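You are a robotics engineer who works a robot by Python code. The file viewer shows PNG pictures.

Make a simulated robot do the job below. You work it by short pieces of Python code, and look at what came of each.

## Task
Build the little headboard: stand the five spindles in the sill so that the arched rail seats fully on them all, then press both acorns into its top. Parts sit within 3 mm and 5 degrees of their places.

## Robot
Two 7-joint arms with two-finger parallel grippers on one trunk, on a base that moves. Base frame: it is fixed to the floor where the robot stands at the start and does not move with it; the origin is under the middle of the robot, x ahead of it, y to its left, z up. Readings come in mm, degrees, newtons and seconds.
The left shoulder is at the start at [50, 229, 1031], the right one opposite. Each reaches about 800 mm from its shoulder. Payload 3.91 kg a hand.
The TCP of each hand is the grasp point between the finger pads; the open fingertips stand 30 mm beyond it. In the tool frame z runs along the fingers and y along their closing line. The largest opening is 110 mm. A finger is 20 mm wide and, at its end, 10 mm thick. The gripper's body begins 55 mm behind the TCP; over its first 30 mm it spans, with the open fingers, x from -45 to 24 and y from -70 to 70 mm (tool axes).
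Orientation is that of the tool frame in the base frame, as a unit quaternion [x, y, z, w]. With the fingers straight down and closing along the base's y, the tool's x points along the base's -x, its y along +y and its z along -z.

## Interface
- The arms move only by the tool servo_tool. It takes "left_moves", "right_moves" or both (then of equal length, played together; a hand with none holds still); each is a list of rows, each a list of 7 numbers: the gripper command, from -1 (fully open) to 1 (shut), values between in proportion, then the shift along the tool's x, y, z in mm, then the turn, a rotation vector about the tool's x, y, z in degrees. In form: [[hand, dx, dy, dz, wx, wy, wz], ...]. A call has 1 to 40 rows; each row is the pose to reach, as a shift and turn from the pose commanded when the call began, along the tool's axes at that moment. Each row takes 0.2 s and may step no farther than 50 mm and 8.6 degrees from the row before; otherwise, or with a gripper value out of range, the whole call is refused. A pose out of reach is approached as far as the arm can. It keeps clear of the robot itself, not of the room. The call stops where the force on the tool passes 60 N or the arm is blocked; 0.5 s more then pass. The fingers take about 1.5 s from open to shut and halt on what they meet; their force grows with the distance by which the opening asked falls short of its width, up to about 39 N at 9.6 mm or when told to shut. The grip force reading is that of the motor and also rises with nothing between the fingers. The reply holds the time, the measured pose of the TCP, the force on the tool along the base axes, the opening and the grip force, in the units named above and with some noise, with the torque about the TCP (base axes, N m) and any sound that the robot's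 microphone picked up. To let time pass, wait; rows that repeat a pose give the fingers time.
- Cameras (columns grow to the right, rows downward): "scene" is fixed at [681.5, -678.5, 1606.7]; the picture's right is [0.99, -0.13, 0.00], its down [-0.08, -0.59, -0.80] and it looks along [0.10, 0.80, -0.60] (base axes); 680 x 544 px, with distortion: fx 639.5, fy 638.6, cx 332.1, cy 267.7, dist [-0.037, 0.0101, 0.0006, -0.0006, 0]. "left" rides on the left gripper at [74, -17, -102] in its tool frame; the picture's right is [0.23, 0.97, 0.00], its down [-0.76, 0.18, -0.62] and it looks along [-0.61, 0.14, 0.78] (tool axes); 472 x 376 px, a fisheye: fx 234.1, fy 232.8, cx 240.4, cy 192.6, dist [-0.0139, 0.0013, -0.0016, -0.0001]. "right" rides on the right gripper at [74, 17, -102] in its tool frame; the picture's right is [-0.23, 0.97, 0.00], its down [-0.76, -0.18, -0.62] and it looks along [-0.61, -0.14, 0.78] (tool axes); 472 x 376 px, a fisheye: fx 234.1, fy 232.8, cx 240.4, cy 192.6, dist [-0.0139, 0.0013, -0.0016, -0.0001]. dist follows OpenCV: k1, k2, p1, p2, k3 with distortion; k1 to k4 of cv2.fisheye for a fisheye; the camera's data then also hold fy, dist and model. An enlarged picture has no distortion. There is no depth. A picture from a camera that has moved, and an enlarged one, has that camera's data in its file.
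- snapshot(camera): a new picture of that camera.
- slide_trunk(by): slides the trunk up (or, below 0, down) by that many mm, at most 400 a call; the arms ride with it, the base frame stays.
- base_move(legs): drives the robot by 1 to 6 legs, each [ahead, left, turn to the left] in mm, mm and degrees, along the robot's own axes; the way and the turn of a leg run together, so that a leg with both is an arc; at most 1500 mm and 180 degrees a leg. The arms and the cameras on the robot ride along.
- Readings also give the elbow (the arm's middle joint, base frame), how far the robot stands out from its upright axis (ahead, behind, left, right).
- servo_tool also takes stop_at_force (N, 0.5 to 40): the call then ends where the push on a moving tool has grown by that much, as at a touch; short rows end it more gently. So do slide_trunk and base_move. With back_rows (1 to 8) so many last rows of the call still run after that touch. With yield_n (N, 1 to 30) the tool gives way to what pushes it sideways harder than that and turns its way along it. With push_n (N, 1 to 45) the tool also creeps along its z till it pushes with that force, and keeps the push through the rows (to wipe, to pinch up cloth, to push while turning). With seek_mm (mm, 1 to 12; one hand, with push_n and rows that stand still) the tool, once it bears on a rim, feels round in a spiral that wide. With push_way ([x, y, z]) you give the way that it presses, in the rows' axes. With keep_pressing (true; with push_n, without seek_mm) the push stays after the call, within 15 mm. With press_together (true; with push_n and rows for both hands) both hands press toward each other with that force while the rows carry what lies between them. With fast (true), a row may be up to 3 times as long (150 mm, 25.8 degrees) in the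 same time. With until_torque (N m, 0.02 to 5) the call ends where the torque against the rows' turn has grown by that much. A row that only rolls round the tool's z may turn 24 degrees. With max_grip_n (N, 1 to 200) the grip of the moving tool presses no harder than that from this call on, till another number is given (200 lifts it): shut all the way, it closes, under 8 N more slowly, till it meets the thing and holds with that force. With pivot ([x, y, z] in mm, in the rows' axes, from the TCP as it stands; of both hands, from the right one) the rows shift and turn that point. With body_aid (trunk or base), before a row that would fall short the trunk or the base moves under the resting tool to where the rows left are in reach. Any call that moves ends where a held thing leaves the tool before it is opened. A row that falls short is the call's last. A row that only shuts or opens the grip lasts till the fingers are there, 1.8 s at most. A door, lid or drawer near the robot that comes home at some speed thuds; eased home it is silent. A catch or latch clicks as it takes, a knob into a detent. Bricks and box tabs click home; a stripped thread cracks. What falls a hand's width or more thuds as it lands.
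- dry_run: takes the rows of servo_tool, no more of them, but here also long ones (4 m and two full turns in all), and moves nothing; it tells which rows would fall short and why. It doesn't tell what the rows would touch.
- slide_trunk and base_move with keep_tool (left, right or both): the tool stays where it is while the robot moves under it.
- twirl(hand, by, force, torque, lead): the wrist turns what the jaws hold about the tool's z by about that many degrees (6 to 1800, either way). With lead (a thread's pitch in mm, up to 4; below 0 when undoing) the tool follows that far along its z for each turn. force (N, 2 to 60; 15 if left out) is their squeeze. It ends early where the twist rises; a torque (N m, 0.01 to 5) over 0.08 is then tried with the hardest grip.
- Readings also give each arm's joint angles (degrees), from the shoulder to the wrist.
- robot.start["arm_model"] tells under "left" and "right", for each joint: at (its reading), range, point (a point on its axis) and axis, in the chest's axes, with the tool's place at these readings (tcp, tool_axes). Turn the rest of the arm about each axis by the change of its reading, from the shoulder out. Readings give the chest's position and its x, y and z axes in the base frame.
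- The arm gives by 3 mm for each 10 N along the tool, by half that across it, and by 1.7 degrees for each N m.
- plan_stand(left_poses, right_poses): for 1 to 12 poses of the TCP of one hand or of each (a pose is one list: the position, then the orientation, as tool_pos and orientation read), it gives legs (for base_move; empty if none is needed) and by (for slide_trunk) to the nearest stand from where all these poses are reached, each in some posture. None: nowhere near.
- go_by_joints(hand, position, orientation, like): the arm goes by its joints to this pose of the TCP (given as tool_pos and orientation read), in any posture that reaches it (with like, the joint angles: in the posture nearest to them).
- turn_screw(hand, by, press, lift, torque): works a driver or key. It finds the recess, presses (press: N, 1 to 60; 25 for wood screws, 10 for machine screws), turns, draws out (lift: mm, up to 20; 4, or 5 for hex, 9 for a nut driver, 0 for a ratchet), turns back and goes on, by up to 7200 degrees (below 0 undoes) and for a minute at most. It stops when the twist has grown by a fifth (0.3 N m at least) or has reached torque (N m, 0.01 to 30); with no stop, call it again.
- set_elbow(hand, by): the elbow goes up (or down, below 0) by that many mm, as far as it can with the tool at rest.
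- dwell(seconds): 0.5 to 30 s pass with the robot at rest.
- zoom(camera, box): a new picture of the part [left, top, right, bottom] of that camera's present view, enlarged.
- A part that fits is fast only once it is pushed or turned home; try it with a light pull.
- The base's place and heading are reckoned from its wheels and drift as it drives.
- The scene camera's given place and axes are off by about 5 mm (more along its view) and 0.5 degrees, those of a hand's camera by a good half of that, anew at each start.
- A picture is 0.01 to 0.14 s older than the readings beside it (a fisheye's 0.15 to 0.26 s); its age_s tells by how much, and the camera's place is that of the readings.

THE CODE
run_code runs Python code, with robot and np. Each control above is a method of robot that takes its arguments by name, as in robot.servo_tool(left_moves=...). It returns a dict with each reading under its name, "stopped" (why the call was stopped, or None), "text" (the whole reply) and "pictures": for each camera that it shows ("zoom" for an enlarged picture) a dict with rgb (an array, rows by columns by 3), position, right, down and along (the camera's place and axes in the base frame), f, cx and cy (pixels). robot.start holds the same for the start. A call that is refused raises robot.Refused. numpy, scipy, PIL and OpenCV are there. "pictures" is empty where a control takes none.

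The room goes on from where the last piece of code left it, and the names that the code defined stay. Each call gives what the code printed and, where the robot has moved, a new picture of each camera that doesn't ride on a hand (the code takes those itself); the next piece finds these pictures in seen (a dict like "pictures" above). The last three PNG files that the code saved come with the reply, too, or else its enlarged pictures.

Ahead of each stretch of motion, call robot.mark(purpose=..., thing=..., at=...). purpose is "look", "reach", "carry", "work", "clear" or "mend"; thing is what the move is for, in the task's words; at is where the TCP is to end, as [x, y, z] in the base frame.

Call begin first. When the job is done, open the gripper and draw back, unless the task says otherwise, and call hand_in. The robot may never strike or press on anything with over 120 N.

Request:
begin()

```text
The code runs in /workdir/runs/start0.
time: 0.0
left_tool_pos: [286.8, 337.5, 1170.8]
left_orientation: [0.0, 1.0, -0.001, 0.0]
left_ft_force: [0.1, 0.2, 0.1]
left_moment: [0.0, -0.04, 0.03]
left_gripper_width: 110.1
left_grasp_force: 0.0
left_joint angles: [4.4, 127.1, 34.8, 100.7, -41.5, 113.4, -148.0]
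left_elbow: [50.8, 470.0, 1229.7]
right_tool_pos: [445.4, -14.7, 1140.7]
right_orientation: [-0.001, 1.0, 0.0, 0.0]
right_ft_force: [-0.1, -0.6, -0.1]
right_moment: [-0.04, 0.01, 0.01]
right_gripper_width: 110.1
right_grasp_force: 0.1
right_joint angles: [121.3, 7.7, -79.7, 63.9, -66.2, 115.2, -115.5]
right_elbow: [314.8, -249.8, 1192.4]
trunk travel left (down, up): [-251.0, 252.0]
robot x, y, heading: [-3.6, 0.3, 0.1]
stands out: [490.0, 295.0, 543.0, 319.0]
chest position: [-1.2, 0.1, 1030.9]
chest axes: [[1.0, 0.0, 0.0], [0.0, 1.0, 0.0], [0.0, 0.0, 1.0]]
at 0 s; pictures: scene
```

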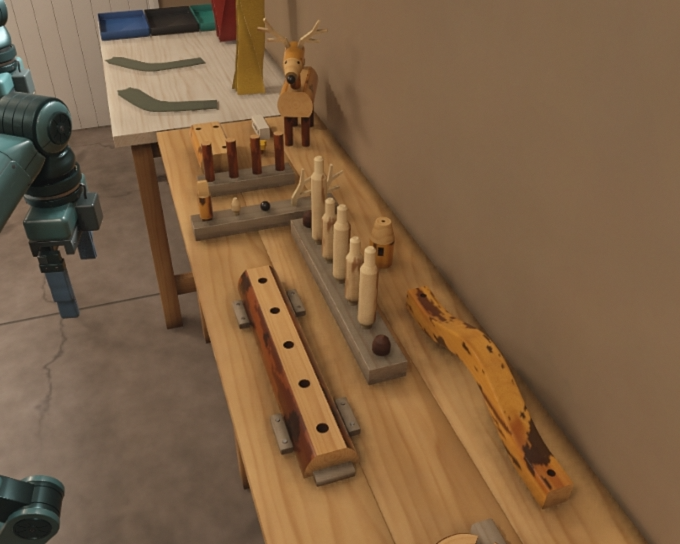

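```python
import numpy as np, cv2
from PIL import Image
print(robot.start.keys())
p=robot.start['pictures']['scene']
print({k:v for k,v in p.items() if k!='rgb'})
print(robot.start['arm_model'])
z1=robot.zoom(camera='scene',box=[270,140,440,400])
z2=robot.zoom(camera='scene',box=[210,250,400,500])
z3=robot.zoom(camera='scene',box=[390,270,600,520])
for z in (z1,z2,z3):
    print(z['text']); q=z['pictures']['zoom']; print(q['rgb'].shape,{k:v for k,v in q.items() if k!='rgb'})
```

```text
dict_keys(['stopped', 'text', 'time', 'left_tool_pos', 'left_orientation', 'left_ft_force', 'left_moment', 'left_gripper_width', 'left_grasp_force', 'left_joint angles', 'left_elbow', 'right_tool_pos', 'right_orientation', 'right_ft_force', 'right_moment', 'right_gripper_width', 'right_grasp_force', 'right_joint angles', 'right_elbow', 'trunk travel left (down, up)', 'robot x, y, heading', 'stands out', 'chest position', 'chest axes', 'pictures', 'arm_model'])
{'position': array([ 681.5, -678.5, 1606.7]), 'right': array([ 0.9918, -0.1276,  0.    ]), 'down': array([-0.0761, -0.5921, -0.8023]), 'along': array([ 0.1023,  0.7957, -0.5969]), 'f': 639.5, 'cx': 332.1, 'cy': 267.7, 'fy': 638.6, 'dist': array([-0.037 ,  0.0101,  0.0006, -0.0006,  0.    ]), 'model': 'radial', 'age_s': 0.042}
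{'left': {'at': [4.42, 127.08, 34.81, 100.67, -41.49, 113.36, -148.01], 'range': [[-66.0, 170.0], [-23.0, 147.0], [-147.0, 147.0], [2.0, 144.0], [-164.0, 164.0], [-115.0, 115.0], [-172.0, 172.0]], 'point': [[50.0, 164.6, 0.0], [50.0, 229.0, 0.0], [45.7, 303.2, 55.9], [51.3, 469.4, 196.7], [128.0, 437.2, 248.5], [286.8, 338.0, 329.6], [286.8, 337.9, 274.6]], 'axis': [[0.0, -1.0, 0.0], [0.997, 0.0, 0.0771], [0.0465, -0.7978, -0.6011], [0.6197, 0.495, -0.6091], [-0.7785, 0.486, -0.3971], [0.5301, 0.8479, -0.0015], [0.0002, 0.0016, 1.0]], 'slides': [False, False, False, False, False, False, False], 'tcp': [286.8, 337.7, 139.6], 'tool_axes': [[-1.0, 0.0004, 0.0002], [0.0004, 1.0, -0.0016], [-0.0002, -0.0016, -1.0]]}, 'right': {'at': [121.3, 7.67, -79.66, 63.93, -66.2, 115.16, -115.46], 'range': [[-66.0, 170.0], [-23.0, 147.0], [-147.0, 147.0], [2.0, 144.0], [-164.0, 164.0], [-115.0, 115.0], [-172.0, 172.0]], 'point': [[50.0, -164.6, 0.0], [50.0, -229.0, 0.0], [128.8, -241.4, 47.9], [312.9, -250.9, 164.0], [365.3, -183.4, 212.2], [444.7, -16.7, 298.9], [444.7, -16.7, 243.9]], 'axis': [[0.0, -1.0, 0.0], [0.5195, 0.0, -0.8545], [0.8468, -0.1335, 0.5149], [-0.5316, -0.1778, 0.8281], [0.3892, 0.8171, 0.4253], [-0.9029, 0.4299, 0.0002], [-0.0001, 0.0001, -1.0]], 'slides': [False, False, False, False, False, False, False], 'tcp': [444.7, -16.7, 108.9], 'tool_axes': [[-1.0, 0.0001, 0.0001], [0.0001, 1.0, 0.0001], [-0.0001, 0.0001, -1.0]]}}
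2.09 times; it has an f, cx and cy of its own
(545, 680, 3) {'position': array([ 681.5, -678.5, 1606.7]), 'right': array([ 0.9918, -0.1276,  0.    ]), 'down': array([-0.0761, -0.5921, -0.8023]), 'along': array([ 0.1023,  0.7957, -0.5969]), 'f': 1335.6, 'cx': 291.9, 'cy': 267.9, 'age_s': 0.042}
2.17 times; it has an f, cx and cy of its own
(545, 680, 3) {'position': array([ 681.5, -678.5, 1606.7]), 'right': array([ 0.9918, -0.1276,  0.    ]), 'down': array([-0.0761, -0.5921, -0.8023]), 'along': array([ 0.1023,  0.7957, -0.5969]), 'f': 1386.2, 'cx': 398.8, 'cy': 38.3, 'age_s': 0.042}
2.15 times; it has an f, cx and cy of its own
(545, 680, 3) {'position': array([ 681.5, -678.5, 1606.7]), 'right': array([ 0.9918, -0.1276,  0.    ]), 'down': array([-0.0761, -0.5921, -0.8023]), 'along': array([ 0.1023,  0.7957, -0.5969]), 'f': 1377.5, 'cx': -14.5, 'cy': -5.0, 'age_s': 0.042}
at 0 s; pictures: 002_zoom.png, 003_zoom.png, 004_zoom.png
```

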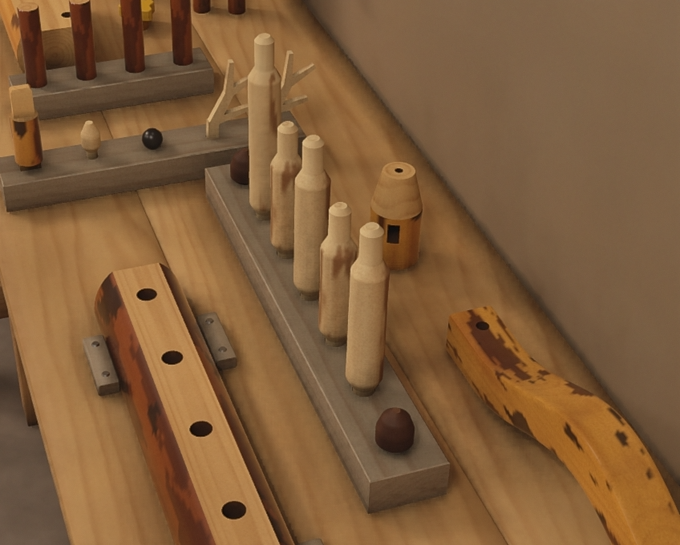

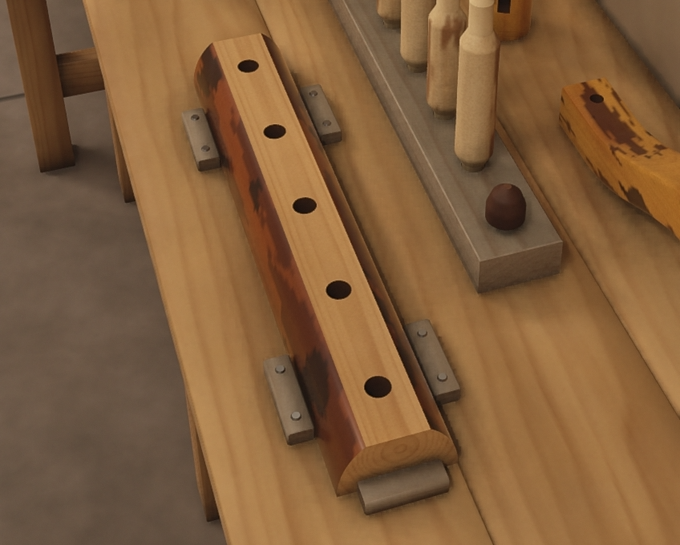

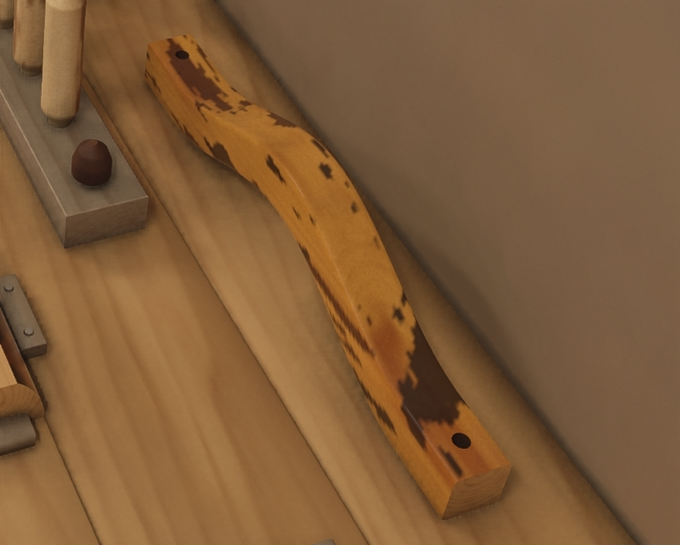

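```python
sl=robot.snapshot(camera='left'); sr=robot.snapshot(camera='right')
for s,n in ((sl,'left'),(sr,'right')):
    q=s['pictures'][n]; print(s['text']); print({k:v for k,v in q.items() if k!='rgb'})
    Image.fromarray(q['rgb']).resize((944,752),Image.LANCZOS).save(n+'.png')
```

```text
taken
{'position': array([ 212.4,  320.2, 1272.3]), 'right': array([-2.269e-01,  9.739e-01, -9.000e-04]), 'down': array([0.7605, 0.1778, 0.6246]), 'along': array([ 0.6084,  0.141 , -0.781 ]), 'f': 234.1, 'cx': 240.4, 'cy': 192.6, 'fy': 232.8, 'dist': array([-0.0139,  0.0013, -0.0016, -0.0001]), 'model': 'fisheye', 'age_s': 0.177}
taken
{'position': array([ 3.698e+02, -6.000e-01,  1.240e+03]), 'right': array([ 2.270e-01,  9.739e-01, -1.000e-04]), 'down': array([ 0.7617, -0.1775,  0.6232]), 'along': array([ 0.6069, -0.1416, -0.782 ]), 'f': 234.1, 'cx': 240.4, 'cy': 192.6, 'fy': 232.8, 'dist': array([-0.0139,  0.0013, -0.0016, -0.0001]), 'model': 'fisheye', 'age_s': 0.234}
at 0 s; pictures: left.png, right.png
```

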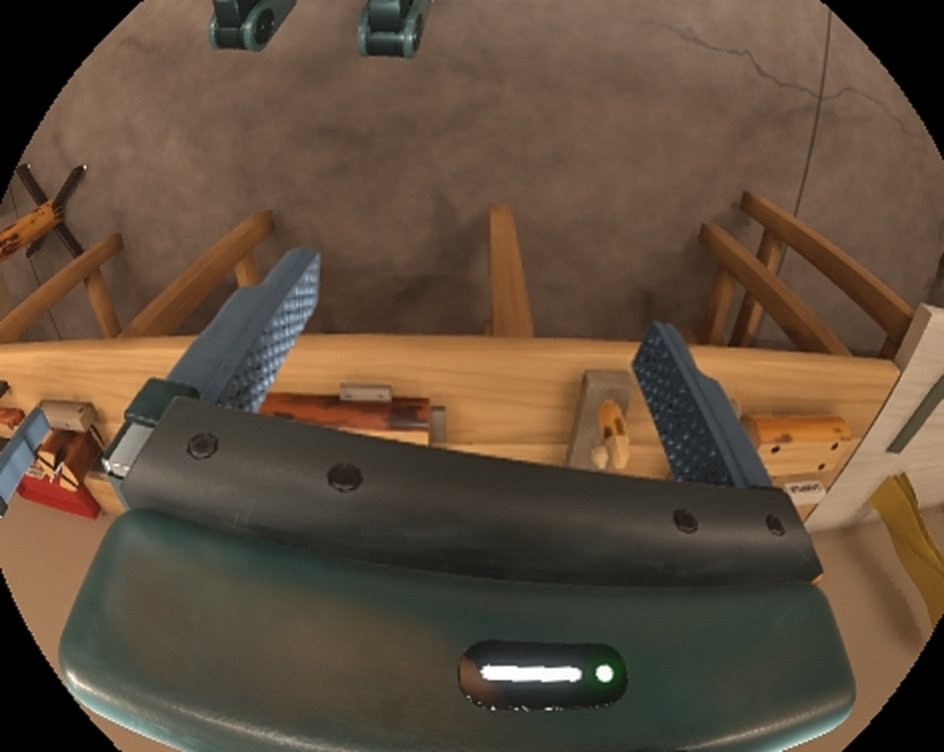

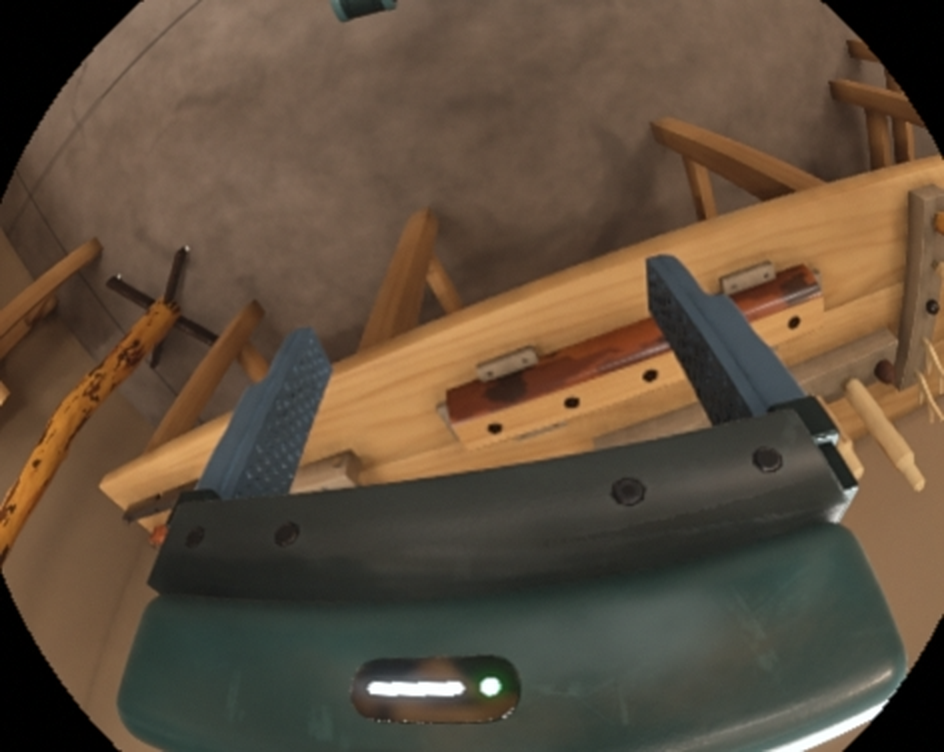

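```python
from scipy.spatial.transform import Rotation as Rot
from scipy.optimize import least_squares
np.set_printoptions(precision=2,suppress=True,linewidth=150)
def camR(c): return np.stack([c['right'],c['down'],c['along']],1)
def camK(c): return np.array([[c['f'],0,c['cx']],[0,c.get('fy',c['f']),c['cy']],[0,0,1.]])
def ray(c,uv):
    uv=np.array(uv,float).reshape(-1,1,2)
    m=c.get('model')
    if m=='fisheye': n=cv2.fisheye.undistortPoints(uv,camK(c),np.array(c['dist'],float))
    elif m=='radial': n=cv2.undistortPoints(uv,camK(c),np.array(c['dist'],float))
    else: n=cv2.undistortPoints(uv,camK(c),None)
    n=n.reshape(-1,2); d=np.c_[n,np.ones(len(n))]@camR(c).T
    d/=np.linalg.norm(d,axis=1)[:,None]
    return d[0] if len(d)==1 else d
def proj(c,P):
    P=np.array(P,float).reshape(-1,3); q=(P-c['position'])@camR(c)
    m=c.get('model')
    if m=='fisheye':
        r=np.hypot(q[:,0],q[:,1]); th=np.arctan2(r,q[:,2]); k=c['dist']
        td=th*(1+k[0]*th**2+k[1]*th**4+k[2]*th**6+k[3]*th**8)
        uv=np.c_[c['f']*td*q[:,0]/np.maximum(r,1e-9)+c['cx'],c['fy']*td*q[:,1]/np.maximum(r,1e-9)+c['cy']]
    else:
        uv,_=cv2.projectPoints(q,np.zeros(3),np.zeros(3),camK(c),np.array(c['dist'],float) if m=='radial' else None); uv=uv.reshape(-1,2)
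    return uv[0] if len(uv)==1 else uv
def onz(c,uv,z):
    d=ray(c,uv); return c['position']+d*(z-c['position'][2])/d[2]
def tri(obs):
    A=np.zeros((3,3));b=np.zeros(3);L=[]
    for c,uv in obs:
        d=ray(c,uv);M=np.eye(3)-np.outer(d,d);A+=M;b+=M@c['position'];L.append((M,c['position']))
    P=np.linalg.solve(A,b)
    return P,[round(float(np.linalg.norm(M@(P-o))),1) for M,o in L]
S0=robot.start['pictures']['scene']; R0=sr['pictures']['right']; L0=sl['pictures']['left']
Z1,Z2,Z3=[z['pictures']['zoom'] for z in (z1,z2,z3)]
hs=[(377.5,386.5),(338.5,290),(304,205.5),(274,131.5),(248,66)]
hr=[(495,428),(572,402),(650,376),None,(794,323)]
for a,b in zip(hs,hr):
    if b: print(tri([(Z2,a),(R0,(np.array(b)+.5)/2-.5)]))
print('tall top',tri([(Z1,(263,37)),(R0,(919/2,488/2))]))
print('acorn far',tri([(Z1,(243,165)),(R0,(887/2,372/2))]))
a=robot.zoom(camera='right',box=[200,110,340,240]); b=robot.zoom(camera='right',box=[340,110,472,260])
RZa=a['pictures']['zoom'];RZb=b['pictures']['zoom']
print({k:v for k,v in RZa.items() if k!='rgb'})
```

```text
(array([742.65, -67.9 , 849.76]), [4.7, 4.7])
(array([724.75,  24.62, 848.42]), [4.8, 4.8])
(array([706.47, 115.76, 849.62]), [4.7, 4.7])
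(array([670.71, 302.21, 847.34]), [5.1, 5.1])
tall top (array([ 797.56,  430.92, 1038.1 ]), [3.8, 3.8])
acorn far (array([781.25, 502.69, 854.18]), [4.6, 4.6])
{'position': array([ 369.8,   -0.6, 1240. ]), 'right': array([ 0.23,  0.97, -0.  ]), 'down': array([ 0.76, -0.18,  0.62]), 'along': array([ 0.61, -0.14, -0.78]), 'f': 715.5, 'cx': 130.2, 'cy': 299.2, 'age_s': 0.234}
at 0 s; pictures: 007_zoom.png, 008_zoom.png
```

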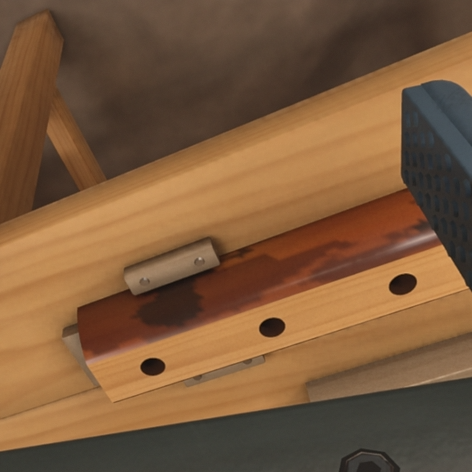

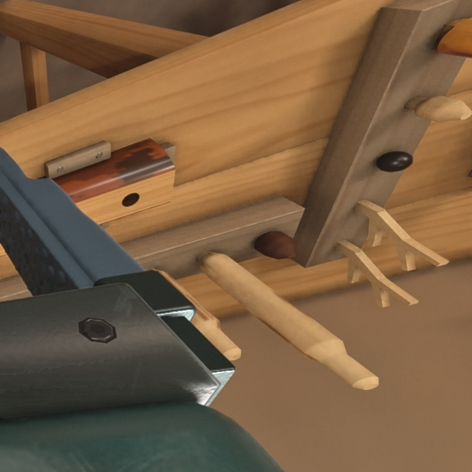

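```python
def Z(cam,box):
    return robot.zoom(camera=cam,box=[int(x) for x in box])['pictures']['zoom']
Z4=Z('scene',[280,148,400,268])
Z5=Z('scene',[300,228,420,368])
Z6=Z('scene',[330,300,445,390])
```

```text
at 0 s; pictures: 009_zoom.png, 010_zoom.png, 011_zoom.png
```

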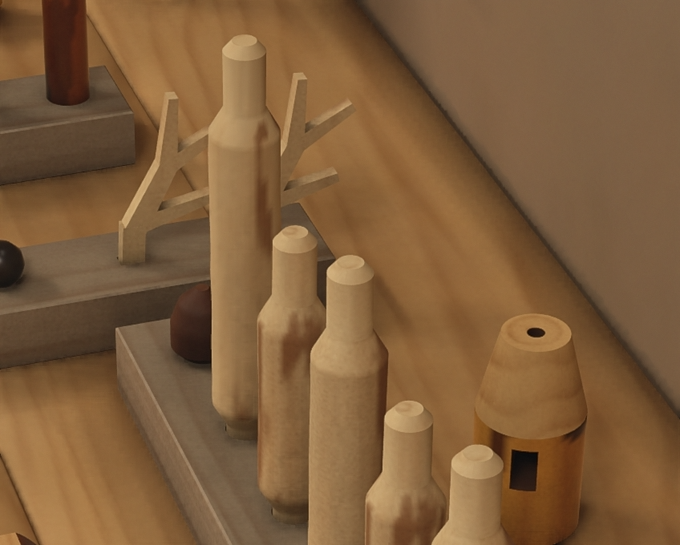

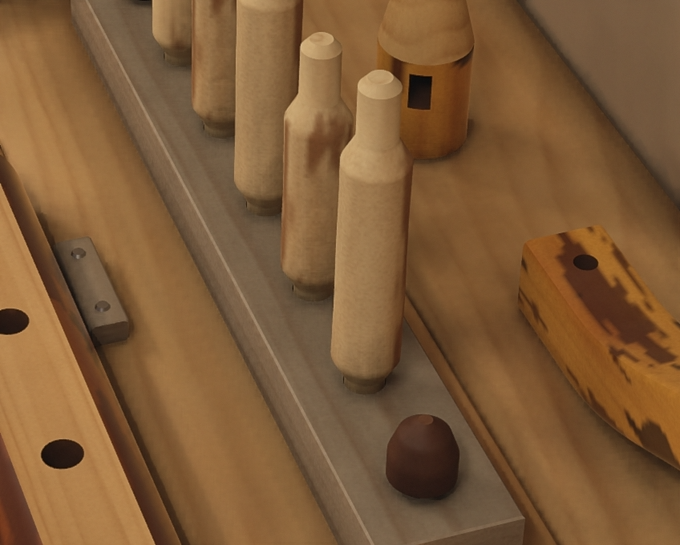

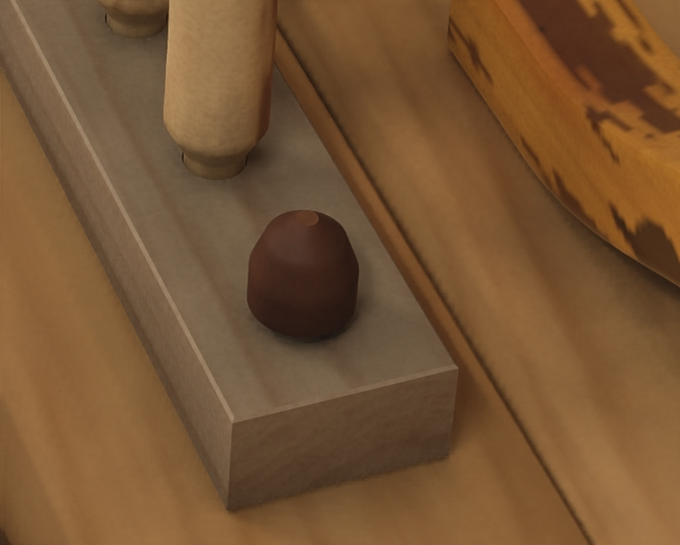

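```python
print('rack corner top',tri([(Z4,(116,328)),(RZb,(304,208))]))
print('rack corner bot',tri([(Z4,(119,378)),(RZb,(280,197))]))
print('tall top',tri([(Z4,(244,41)),(RZb,(367,383))]))
print('ball',tri([(Z1,(152,138)),(RZb,(394,161))]))
print('rack near corner bot',tri([(Z6,(229,510)),(RZa,(307,383))]))
print('rack near corner top',tri([(Z6,(232,421)),(RZa,(322,403))]))
for a,b in zip(hs[:3],[(153,367),(272,327),(402.5,284.5)]): print(tri([(Z2,a),(RZa,b)]))
print(tri([(Z2,hs[4]),(RZb,(130.5,199.5))]))
for zt in (835,840,845):
  print(zt)
  for n,c,uv in [('s5',Z6,(214,160)),('s4',Z5,(312,287)),('s3',Z5,(263,203)),('s2',Z5,(219,126)),('s1',Z4,(244,427)),('c1',Z6,(232,421)),('c2',Z6,(458,367)),('c3',Z4,(116,328))]:
    print(n,onz(c,uv,zt))
```

```text
rack corner top (array([742.62, 528.64, 835.64]), [5.6, 5.6])
rack corner bot (array([742.51, 525.9 , 807.38]), [6.2, 6.2])
tall top (array([ 799.38,  436.71, 1034.87]), [5.0, 5.0])
ball (array([689.16, 587.22, 842.05]), [5.9, 5.9])
rack near corner bot (array([835.86,  49.6 , 804.39]), [3.3, 3.3])
rack near corner top (array([836.83,  57.96, 829.96]), [4.6, 4.6])
(array([743.39, -67.52, 850.69]), [3.5, 3.5])
(array([725.29,  24.68, 849.46]), [3.9, 3.9])
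(array([706.89, 116.69, 849.57]), [4.0, 4.0])
(array([670.86, 302.69, 847.4 ]), [4.7, 4.7])
835
s5 [852.35 167.5  835.  ]
s4 [838.96 238.3  835.  ]
s3 [824.52 307.35 835.  ]
s2 [810.59 376.18 835.  ]
s1 [797.43 445.39 835.  ]
c1 [838.72  58.56 835.  ]
c2 [906.63  71.31 835.  ]
c3 [744.09 540.   835.  ]
840
s5 [851.25 162.02 840.  ]
s4 [837.94 232.36 840.  ]
s3 [823.59 300.96 840.  ]
s2 [809.75 369.34 840.  ]
s1 [796.68 438.11 840.  ]
c1 [837.7   53.78 840.  ]
c2 [905.17  66.45 840.  ]
c3 [743.68 532.11 840.  ]
845
s5 [850.14 156.54 845.  ]
s4 [836.92 226.42 845.  ]
s3 [822.66 294.57 845.  ]
s2 [808.92 362.51 845.  ]
s1 [795.93 430.83 845.  ]
c1 [836.68  49.01 845.  ]
c2 [903.72  61.59 845.  ]
c3 [743.27 524.21 845.  ]
at 0 s; pictures: none, as the robot has not moved
```

```python
Z7=Z('scene',[395,275,510,370])
Z8=Z('scene',[445,335,560,435])
Z9=Z('scene',[480,415,595,515])
def top_on_axis(c,uv,xy):
    d=ray(c,uv);o=c['position'];t=np.dot(np.array(xy)-o[:2],d[:2])/np.dot(d[:2],d[:2]);P=o+t*d;return P
for n,c,uv,c2,uv2 in [('s5',Z6,(214,160),Z4,(478,453)),('s4',Z5,(312,287),Z4,(409,409)),('s3',Z5,(263,203),Z4,(349,262)),('s2',Z5,(219,126),Z4,(295,232)),('s1',Z4,(244,427),Z4,(244,41))]:
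    b=onz(c,uv,835); print(n,b,top_on_axis(c2,uv2,b[:2]))
for uv in [(157,133),(267,543),(210,330),(310,120),(400,240),(640,540)]: print(uv,onz(S0,uv,805))
for uv in [(45,480),(40,520),(172,325),(245,488)]: print(uv,onz(S0,uv,0),onz(S0,uv,100))
```

```text
s5 [852.35 167.5  835.  ] [ 853.77  167.21 1007.2 ]
s4 [838.96 238.3  835.  ] [840.28 238.07 980.18]
s3 [824.52 307.35 835.  ] [ 826.35  307.08 1006.06]
s2 [810.59 376.18 835.  ] [813.21 375.85 980.7 ]
s1 [797.43 445.39 835.  ] [ 799.9   445.13 1036.16]
(157, 133) [ 391.88 1117.31  805.  ]
(267, 543) [ 654.19 -210.18  805.  ]
(210, 330) [569.04 226.51 805.  ]
(310, 120) [ 848.56 1150.44  805.  ]
(400, 240) [982.44 473.76 805.  ]
(640, 540) [1152.13 -272.86  805.  ]
(45, 480) [ -9.91 536.31   0.  ] [ 33.12 460.7  100.  ]
(40, 520) [  5.27 404.17   0.  ] [ 47.36 336.78 100.  ]
(172, 325) [ 313.25 1181.52   -0.  ] [ 336.17 1065.76  100.  ]
(245, 488) [571.94 438.24   0.  ] [578.76 368.73 100.  ]
at 0 s; pictures: 012_zoom.png, 013_zoom.png, 014_zoom.png
```

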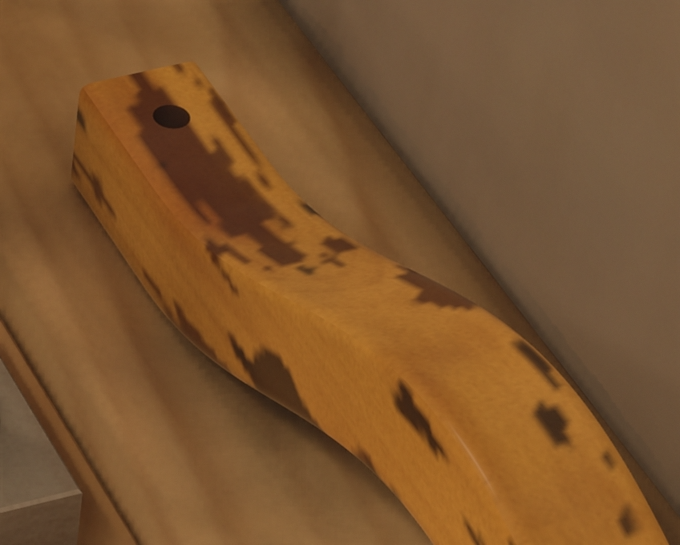

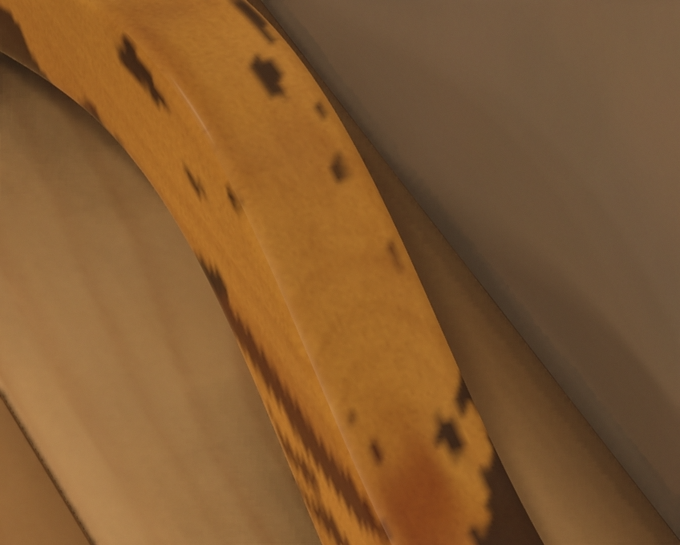

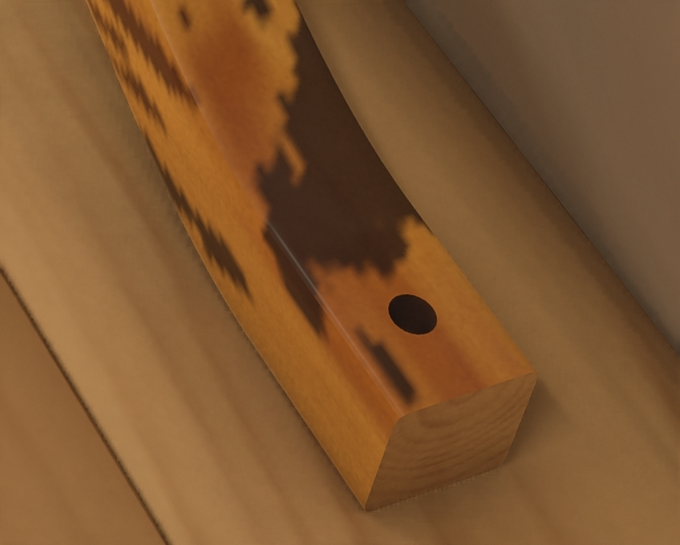

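```python
ZT=806
A=onz(Z7,(72,181),ZT);B=onz(Z9,(366,511),ZT);C=onz(Z9,(507,461),ZT)
print(A,B,C,np.linalg.norm(A-B),np.linalg.norm(C-B))
ur=(A-B)/np.linalg.norm(A-B); nr=np.array([ur[1],-ur[0],0]); print(np.degrees(np.arctan2(nr[1],nr[0])))
def onplane(c,uv,P0,n):
    d=ray(c,uv);return c['position']+d*np.dot(P0-c['position'],n)/np.dot(d,n)
M=(A+B)/2
def pr(c,uv,off=0):
    P=onplane(c,uv,M+nr*off,nr);return np.array([np.dot(P-M,ur),P[2]-ZT])
print('bottom')
for c,uv in [(Z7,(120,250)),(Z7,(170,322)),(Z7,(230,374)),(Z7,(310,423)),(Z7,(380,480)),(Z8,(150,185)),(Z8,(197,260)),(Z8,(260,400)),(Z8,(320,540)),(Z9,(148,145)),(Z9,(210,275)),(Z9,(280,390))]: print(pr(c,uv))
print('top near edge')
for c,uv in [(Z7,(81,91)),(Z7,(455,440)),(Z8,(195,115)),(Z8,(300,335)),(Z9,(280,240)),(Z9,(403,416))]: print(pr(c,uv,1))
w=np.linalg.norm(C-B)
print('holes',pr(Z7,(171.5,117),w/2),pr(Z9,(412.5,314),w/2), onplane(Z7,(171.5,117),M+nr*w/2,nr),onplane(Z9,(412.5,314),M+nr*w/2,nr))
print('far edge')
for c,uv in [(Z7,(195,64)),(Z7,(260,165)),(Z7,(320,212)),(Z7,(400,265)),(Z7,(480,305)),(Z7,(560,375)),(Z8,(370,180)),(Z8,(420,290)),(Z8,(470,400)),(Z9,(360,130)),(Z9,(430,230)),(Z9,(535,372))]: print(pr(c,uv,w-1))
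```

```text
[944.62 244.84 806.  ] [1038.24 -210.63  806.  ] [1080.79 -201.39  806.  ] 464.9860765021419 43.53686828373649
11.615703255841677
bottom
[194.06   0.81]
[155.92   1.57]
[115.17  14.81]
[66.44 38.08]
[26.08 52.22]
[-1.47 54.6 ]
[-30.52  51.72]
[-71.37  35.24]
[-109.36   18.03]
[-120.88   13.98]
[-157.12    1.54]
[-193.02   -1.99]
top near edge
[233.78  37.9 ]
[-4.37 95.8 ]
[-15.42  96.33]
[-80.85  72.22]
[-177.01   42.03]
[-232.86   41.8 ]
holes [208.23  40.91] [-207.14   40.42] [970.83 225.46 846.91] [1054.46 -181.41  846.42]
far edge
[233.22  39.13]
[183.7  34.1]
[144.22  45.95]
[96.08 63.86]
[52.83 84.5 ]
[10.34 94.42]
[-45.41  85.06]
[-76.2   70.93]
[-106.07   57.22]
[-152.23   40.67]
[-185.37   38.79]
[-231.16   38.43]
at 0 s; pictures: none, as the robot has not moved
```

```python
th=np.radians(11.3); n=np.array([np.cos(th),np.sin(th),0]); u=np.array([-np.sin(th),np.cos(th),0])
def T(P): P=np.array(P);return np.array([P@n,P@u,P[2]])
for c,uv in [(Z7,(290,15)),(Z7,(410,170)),(Z7,(520,298)),(Z8,(430,220)),(Z8,(560,380)),(Z8,(670,525)),(Z9,(420,20)),(Z9,(560,200)),(Z9,(670,345))]: print('back',T(onz(c,uv,ZT)))
print('rail',T((970.83,225.46,846.9)),T((1054.46,-181.41,846.4)))
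for uv in [(157,133),(267,543),(210,330)]: print('front',T(onz(S0,uv,ZT)))
for h in hs: print('hole',T(onz(Z2,h,850)))
for nme,c,uv in [('s5',Z6,(214,160)),('s4',Z5,(312,287)),('s3',Z5,(263,203)),('s2',Z5,(219,126)),('s1',Z4,(244,427))]: print(nme,T(onz(c,uv,835)))
for uv in [(425,212),(660,122),(252,303),(95,242),(835,85)]: print('leg R',T(onz(R0,np.array(uv)/2,0)))
for uv in [(500,207),(265,213),(118,236),(705,226),(748,195)]: print('leg L',T(onz(L0,np.array(uv)/2,0)))
for uv in [(240,48),(388,55)]: print('foot',onz(L0,np.array(uv)/2,0),onz(L0,np.array(uv)/2,100))
print('foot',tri([(L0,(388/2,42/2)),(S0,(48,492))]),tri([(L0,(240/2,38/2)),(S0,(35,525))]))
Za=Z('scene',[0,420,150,544]); Zb=Z('scene',[0,90,200,330]); Zc=Z('left',[80,0,240,80])
```

```text
back [1086.23  114.81  806.  ]
back [1085.76   23.53  806.  ]
back [1088.77  -46.    806.  ]
back [1084.49 -175.61  806.  ]
back [1085.89 -245.56  806.  ]
back [1084.91 -302.63  806.  ]
back [1084.75 -275.29  806.  ]
back [1084.54 -343.46  806.  ]
back [1083.67 -393.28  806.  ]
rail [996.19  30.86 846.9 ] [ 998.47 -384.51  846.4 ]
front [ 603.13 1016.6   806.  ]
front [ 600.24 -334.87  806.  ]
front [602.31 109.48 806.  ]
hole [ 718.99 -208.41  850.  ]
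hole [ 719.17 -114.71  850.  ]
hole [719.08 -20.18 850.  ]
hole [719.16  74.21 850.  ]
hole [719.71 168.61 850.  ]
s5 [868.65  -2.76 835.  ]
s4 [869.39  69.29 835.  ]
s3 [868.76 139.83 835.  ]
s2 [868.59 210.05 835.  ]
s1 [869.24 280.51 835.  ]
leg R [ 646.76 -369.31    0.  ]
leg R [644.09 318.6    0.  ]
leg R [  643.73 -1015.41     0.  ]
leg R [  106.17 -1454.16     0.  ]
leg R [652.98 950.56   0.  ]
leg L [649.93 336.48   0.  ]
leg L [ 650.01 -358.54    0.  ]
leg L [ 658.58 -983.81    0.  ]
leg L [646.34 961.45   0.  ]
leg L [ 520.78 1088.32    0.  ]
foot [ 207.59 -351.19    0.  ] [ 207.97 -298.42  100.  ]
foot [205.69  75.45   0.  ] [206.22  94.69 100.  ]
foot (array([191.19, 160.8 , 453.28]), [6.9, 6.9]) (array([223.22, -19.99, 607.94]), [31.1, 31.1])
at 0 s; pictures: 015_zoom.png, 016_zoom.png, 017_zoom.png
```

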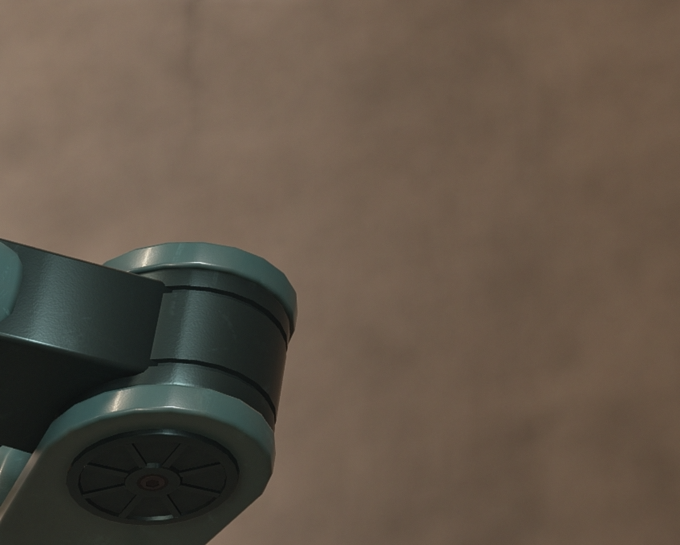

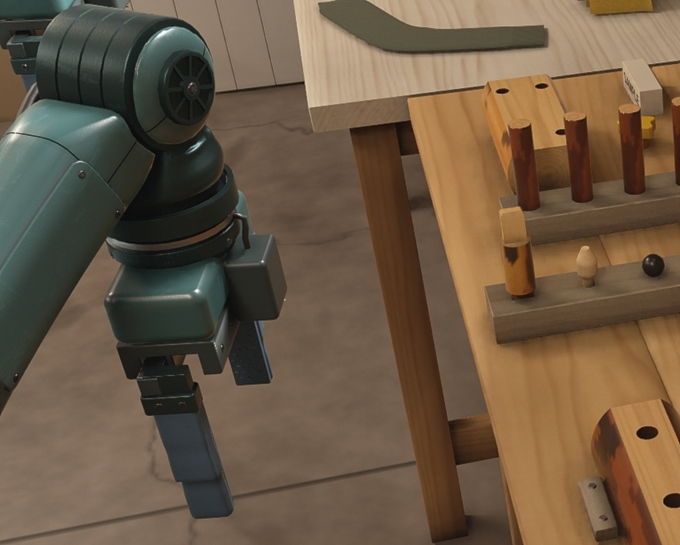

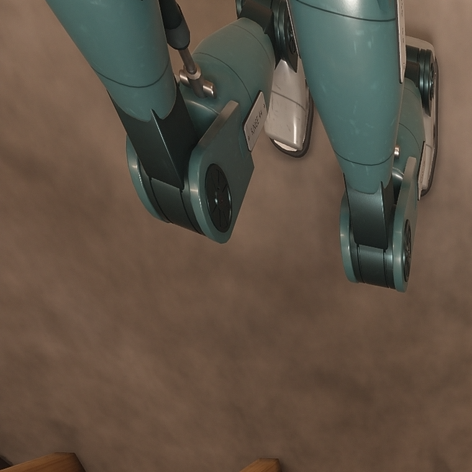

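```python
for i in range(4):
    s=robot.snapshot(camera='right'); q=s['pictures']['right']; print(list(s.keys()) if i==0 else '',q['position'],q['along'].round(4).tolist())
AM=robot.start['arm_model']
def fk(h,q):
    m=AM[h]; R=np.eye(3); t=np.zeros(3); pts=[]
    for i in range(7):
        p=np.array(m['point'][i]); a=np.array(m['axis'][i]); a=a/np.linalg.norm(a)
        pts.append(R@p+t)
        Ri=Rot.from_rotvec(a*np.radians(q[i]-m['at'][i])).as_matrix()
        t=t+R@(p-Ri@p); R=R@Ri
    return R@np.array(m['tcp'])+t, R@np.array(m['tool_axes']).T, pts
def Rdown(yaw): return Rot.from_euler('z',yaw,degrees=True).as_matrix()@np.diag([-1.,1,-1])
def ik(h,P,R,q0):
    rg=np.array(AM[h]['range']); q0=np.clip(q0,rg[:,0]+.01,rg[:,1]-.01)
    def f(q):
        p,r,_=fk(h,q); return np.r_[p-P,300*Rot.from_matrix(r@R.T).as_rotvec(),0.01*(q-q0)]
    s=least_squares(f,q0,bounds=(rg[:,0],rg[:,1])); return s.x,np.linalg.norm(s.fun[:6])
ch=np.array([420,50,1250])
seq={'left':[((869,280,1090),0),((869,280,990),0),((719,-20,1050),0),((869,140,960),0),((719,74,970),0),((869,210,935),0),((719,168,945),0),((869,351,870),0),((719,188,1040),0)],
'right':[((869,-3,1060),0),((869,-3,960),0),((719,-115,970),0),((869,69,935),0),((719,-208,945),0),((850,-190,1050),45),((997,-177,950),90),((997,-177,885),90),((850,-100,1100),90),((719,-20,1100),90),((719,-20,1040),90),((800,-50,1100),45),((869,-73,870),0),((719,-228,1040),0)]}
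for sg in (1,-1):
  for h in seq:
    if sg<0 and h=='left':continue
    q=np.array(AM[h]['at'])
    for P,y in seq[h]:
        q,e=ik(h,np.array(P)-ch,Rdown(y*sg),q); print(h,P,y*sg,q.round(0),round(e,1),'elbow',(fk(h,q)[2][3]+ch).round(0))
```

```text
['stopped', 'text', 'taken', 'pictures'] [ 369.8   -0.6 1240. ] [0.6069, -0.1416, -0.782]
 [ 369.8   -0.6 1240. ] [0.6069, -0.1416, -0.782]
 [ 369.8   -0.6 1240. ] [0.6069, -0.1416, -0.782]
 [ 369.8   -0.6 1240. ] [0.6069, -0.1416, -0.782]
left (869, 280, 1090) 0 [ -45.  144.   35.  106.  -59.   61. -136.] 0.0 elbow [ 665.  452. 1419.]
left (869, 280, 990) 0 [ -58.  147.   31.  105.  -68.   48. -131.] 0.0 elbow [ 705.  439. 1375.]
left (719, -20, 1050) 0 [-66. 147.  71. 132. -79.  60. -86.] 142.7 elbow [ 720.  432. 1354.]
left (869, 140, 960) 0 [ -66.  147.   47.  111.  -80.   50. -112.] 74.7 elbow [ 720.  435. 1347.]
left (719, 74, 970) 0 [-66. 147.  54. 134. -91.  52. -85.] 93.5 elbow [ 720.  434. 1349.]
left (869, 210, 935) 0 [ -66.  147.   38.  108.  -79.   46. -118.] 43.8 elbow [ 720.  437. 1344.]
left (719, 168, 945) 0 [-66. 147.  42. 134. -99.  48. -85.] 36.3 elbow [ 720.  437. 1345.]
left (869, 351, 870) 0 [ -66.  147.   15.   99.  -66.   28. -142.] 28.5 elbow [ 718.  443. 1339.]
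left (719, 188, 1040) 0 [-53. 147.  47. 136. -81.  55. -91.] 0.0 elbow [ 693.  435. 1399.]
right (869, -3, 1060) 0 [  94.   23.  -95.   97.  -87.   86. -107.] 0.0 elbow [ 762. -283. 1268.]
right (869, -3, 960) 0 [  85.   22. -101.   93.  -96.   77. -107.] 0.0 elbow [ 763. -276. 1218.]
right (719, -115, 970) 0 [  85.   50. -106.  135. -106.   78.  -94.] 0.0 elbow [ 681. -406. 1226.]
right (869, 69, 935) 0 [  80.    9.  -99.   82.  -99.   78. -105.] 0.0 elbow [ 774. -208. 1191.]
right (719, -208, 945) 0 [  80.   70. -106.  134. -111.   74. -113.] 0.0 elbow [ 589. -465. 1223.]
right (850, -190, 1050) 45 [  92.   56.  -94.  111.  -90.   87. -170.] 0.0 elbow [ 661. -424. 1255.]
right (997, -177, 950) 90 [ 108.   24. -147.  100. -111.   37. -172.] 147.6 elbow [ 747. -297. 1325.]
right (997, -177, 885) 90 [ 100.   23. -147.   93. -116.   33. -172.] 137.3 elbow [ 757. -292. 1282.]
right (850, -100, 1100) 90 [ 102.   36.  -97.  123.  -90.   88. -172.] 102.4 elbow [ 726. -347. 1302.]
right (719, -20, 1100) 90 [ 102.   31.  -92.  129.  -80.   86. -172.] 0.0 elbow [ 742. -319. 1305.]
right (719, -20, 1040) 90 [  95.   30.  -99.  130.  -91.   82. -171.] 0.0 elbow [ 748. -316. 1272.]
right (800, -50, 1100) 45 [ 102.   35.  -96.  116.  -81.   87. -145.] 0.0 elbow [ 729. -342. 1303.]
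right (869, -73, 870) 0 [  77.   30. -107.   91. -103.   67. -114.] 0.0 elbow [ 740. -316. 1181.]
right (719, -228, 1040) 0 [  92.   78.  -97.  138.  -93.   86. -120.] 0.0 elbow [ 554. -478. 1251.]
right (869, -3, 1060) 0 [  94.   23.  -95.   97.  -87.   86. -107.] 0.0 elbow [ 762. -283. 1268.]
right (869, -3, 960) 0 [  85.   22. -101.   93.  -96.   77. -107.] 0.0 elbow [ 763. -276. 1218.]
right (719, -115, 970) 0 [  85.   50. -106.  135. -106.   78.  -94.] 0.0 elbow [ 681. -406. 1226.]
right (869, 69, 935) 0 [  80.    9.  -99.   82.  -99.   78. -105.] 0.0 elbow [ 774. -208. 1191.]
right (719, -208, 945) 0 [  80.   70. -106.  134. -111.   74. -113.] 0.0 elbow [ 589. -465. 1223.]
right (850, -190, 1050) -45 [ 92.  56. -95. 111. -90.  87. -80.] 0.0 elbow [ 661. -424. 1256.]
right (997, -177, 950) -90 [ 81.  31. -96.  64. -92.  77. -56.] 0.0 elbow [ 742. -322. 1206.]
right (997, -177, 885) -90 [ 75.  28. -97.  57. -94.  71. -59.] 0.0 elbow [ 744. -305. 1174.]
right (850, -100, 1100) -90 [ 97.  41. -91. 108. -84.  92. -23.] 0.0 elbow [ 715. -368. 1278.]
right (719, -20, 1100) -90 [ 99.  31. -90. 129. -81.  89.   8.] 0.0 elbow [ 744. -320. 1292.]
right (719, -20, 1040) -90 [ 92.  30. -96. 130. -92.  85.   9.] 0.0 elbow [ 748. -318. 1259.]
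right (800, -50, 1100) -45 [ 96.  36. -89. 116. -84.  92. -54.] 0.0 elbow [ 732. -343. 1279.]
right (869, -73, 870) 0 [  77.   30. -107.   91. -103.   67. -114.] 0.0 elbow [ 740. -316. 1180.]
right (719, -228, 1040) 0 [  92.   78.  -97.  138.  -94.   86. -120.] 0.0 elbow [ 553. -478. 1250.]
at 0 s; pictures: none, as the robot has not moved
```

```python
def W(P): return P[0]*n+P[1]*u+np.array([0,0,P[2]])
YAW=11.3
def pose(P,y=0): return list(W(P))+list(Rot.from_matrix(Rdown(YAW+y)).as_quat())
ps=[((869,280,1090),0),((869,280,990),0),((719,-20,1000),0),((719,168,945),0),((719,-208,945),0),((997,-177,885),-90),((719,-20,1100),-90),((869,351,870),0),((869,-73,870),0),((719,-228,1040),0),((719,188,1040),0)]
print(robot.plan_stand(right_poses=[pose(*p) for p in ps]))
for ch in ([420,215,1250],[400,215,1230]):
    q=np.array(AM['right']['at']);ch=np.array(ch)
    for P,y in ps:
        q,e=ik('right',np.array(P)-ch,Rdown(y),q); print(P,y,q.round(0),round(e,1),'elbow',(fk('right',q)[2][3]+ch).round(0))
```

```text
{'stopped': None, 'text': 'legs: [[300.0, 225.0, 0.0], [0.0, 0.0, 60.0]]\nby: 0.0', 'legs': [[300.0, 225.0, 0.0], [0.0, 0.0, 60.0]], 'by': 0.0, 'pictures': {}}
(869, 280, 1090) 0 [  97.    2.  -94.   79.  -82.   88. -104.] 0.0 elbow [ 778.   -7. 1287.]
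(869, 280, 990) 0 [  88.    1. -100.   78.  -90.   79. -104.] 0.0 elbow [ 780.   -2. 1235.]
(719, -20, 1000) 0 [  91.   67. -106.  138. -101.   80. -109.] 0.0 elbow [ 607. -293. 1247.]
(719, 168, 945) 0 [  79.   25. -103.  122. -108.   80.  -80.] 0.0 elbow [ 754. -125. 1191.]
(719, -208, 945) 0 [  79.   94. -103.  121. -102.   69. -151.] 0.0 elbow [ 465. -325. 1246.]
(997, -177, 885) -90 [ 73.  38. -94.  45. -89.  70. -83.] 0.0 elbow [ 714. -191. 1175.]
(719, -20, 1100) -90 [ 94.  69. -85. 139. -82.  95. -19.] 0.0 elbow [ 601. -295. 1262.]
(869, 351, 870) 0 [  71.  -17. -103.   48.  -99.   73. -112.] 0.0 elbow [ 745.   93. 1152.]
(869, -73, 870) 0 [  77.   53. -107.   94. -101.   64. -135.] 0.0 elbow [ 667. -248. 1197.]
(719, -228, 1040) 0 [  87.  100.  -91.  122.  -92.   86. -158.] 0.0 elbow [ 434. -323. 1252.]
(719, 188, 1040) 0 [ 86.  22. -91. 124. -94.  90. -77.] 0.0 elbow [ 765. -109. 1230.]
(869, 280, 1090) 0 [  99.    1.  -93.   73.  -81.   90. -108.] 0.0 elbow [ 757.    1. 1276.]
(869, 280, 990) 0 [  90.    0.  -99.   73.  -88.   81. -108.] 0.0 elbow [ 760.    3. 1225.]
(719, -20, 1000) 0 [  93.   66. -103.  135.  -96.   82. -111.] 0.0 elbow [ 593. -290. 1234.]
(719, 168, 945) 0 [  83.   25. -102.  120. -104.   81.  -83.] 0.0 elbow [ 736. -127. 1188.]
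(719, -208, 945) 0 [  82.   92. -101.  119.  -99.   73. -152.] 0.0 elbow [ 457. -325. 1225.]
(997, -177, 885) -90 [ 75.  34. -94.  37. -88.  73. -87.] 0.0 elbow [ 709. -171. 1161.]
(719, -20, 1100) -90 [ 98.  66. -85. 134. -79.  97. -22.] 0.0 elbow [ 592. -290. 1251.]
(869, 351, 870) 0 [  74.  -18. -102.   44.  -96.   74. -116.] 0.0 elbow [ 726.  100. 1144.]
(869, -73, 870) 0 [  79.   51. -105.   91.  -98.   66. -137.] 0.0 elbow [ 654. -243. 1184.]
(719, -228, 1040) 0 [  90.   97.  -90.  119.  -90.   90. -158.] 0.0 elbow [ 434. -324. 1230.]
(719, 188, 1040) 0 [ 90.  22. -90. 121. -90.  90. -81.] 0.0 elbow [ 745. -112. 1231.]
at 0 s; pictures: scene
```

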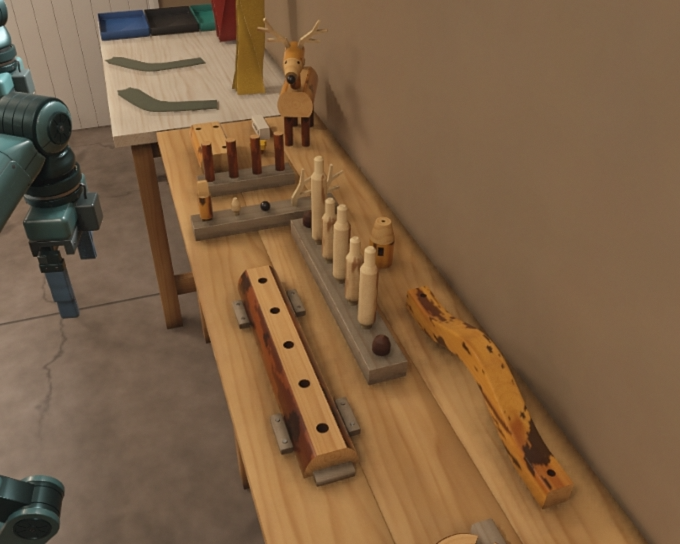

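```python
robot.mark(purpose='reach',thing='tall spindle',at=list(W((869,280,990))))
r=robot.slide_trunk(by=200,keep_tool='right'); print(r['text'])
def leg_to(r,xy,hd):
    x,y,h=r['robot x, y, heading']; d=np.array(xy[:2])-[x,y]; dt=hd-h
    a=np.radians(h+dt/2); s=np.sinc(np.radians(dt/2)/np.pi)
    return [float((d[0]*np.cos(a)+d[1]*np.sin(a))/s),float((-d[0]*np.sin(a)+d[1]*np.cos(a))/s),float(dt)]
if r['stopped'] is None and r['right_tool_pos'][2]>1120:
    lg=leg_to(r,W((290,150,0)),YAW);print(lg)
    r=robot.base_move(legs=[lg]); print(r['text'])
def snap(cam='right',name=None,sc=2):
    q=robot.snapshot(camera=cam)['pictures'][cam]
    im=Image.fromarray(q['rgb']); im.resize((im.width*sc,im.height*sc),Image.LANCZOS).save((name or cam)+'.png'); return q
R1=snap('right');L1=snap('left'); r1=r
```

```text
time: 3.5
left_tool_pos: [286.6, 337.8, 1369.8]
left_orientation: [0.0, 1.0, -0.001, 0.0]
left_ft_force: [0.6, -0.9, -0.1]
left_moment: [0.01, 0.03, 0.01]
left_gripper_width: 110.1
left_grasp_force: 0.0
left_joint angles: [4.4, 127.1, 34.8, 100.6, -41.5, 113.4, -148.0]
left_elbow: [49.8, 469.8, 1426.3]
right_tool_pos: [444.4, -15.4, 1138.9]
right_orientation: [-0.001, 1.0, 0.0, 0.0]
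right_ft_force: [0.0, 0.9, -0.5]
right_moment: [0.02, -0.01, -0.01]
right_gripper_width: 110.1
right_grasp_force: 0.1
right_joint angles: [103.1, 16.6, -88.9, 90.2, -77.4, 94.8, -105.7]
right_elbow: [343.9, -300.9, 1299.1]
trunk travel left (down, up): [-451.0, 52.0]
robot x, y, heading: [-3.6, 0.3, 0.1]
stands out: [490.0, 295.0, 543.0, 354.0]
chest position: [0.8, 0.2, 1230.5]
chest axes: [[1.0, 0.0, -0.0001], [0.0, 1.0, -0.0001], [0.0001, 0.0001, 1.0]]
[277.97327443823497, 177.20908899138354, 11.200000000000001]
time: 6.0
left_tool_pos: [471.1, 587.1, 1371.3]
left_orientation: [-0.098, 0.995, 0.0, 0.0]
left_ft_force: [0.9, -0.3, 1.2]
left_moment: [-0.03, 0.03, -0.01]
left_gripper_width: 110.1
left_grasp_force: 0.0
left_joint angles: [4.4, 127.1, 34.8, 100.6, -41.5, 113.4, -148.0]
left_elbow: [212.9, 670.0, 1425.9]
right_tool_pos: [695.9, 269.0, 1140.9]
right_orientation: [-0.098, 0.995, 0.0, 0.0]
right_ft_force: [-0.1, -0.2, 0.1]
right_moment: [0.02, -0.01, 0.02]
right_gripper_width: 110.1
right_grasp_force: 0.1
right_joint angles: [103.2, 16.6, -88.8, 90.2, -77.3, 94.8, -105.7]
right_elbow: [649.7, -26.9, 1296.6]
trunk travel left (down, up): [-451.0, 52.0]
robot x, y, heading: [253.0, 202.3, 11.1]
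stands out: [490.0, 295.0, 543.0, 354.0]
chest position: [256.4, 199.6, 1231.3]
chest axes: [[0.9806, 0.1958, -0.0004], [-0.1958, 0.9806, -0.0002], [0.0004, 0.0003, 1.0]]
at 6 s; pictures: scene, right.png, left.png
```

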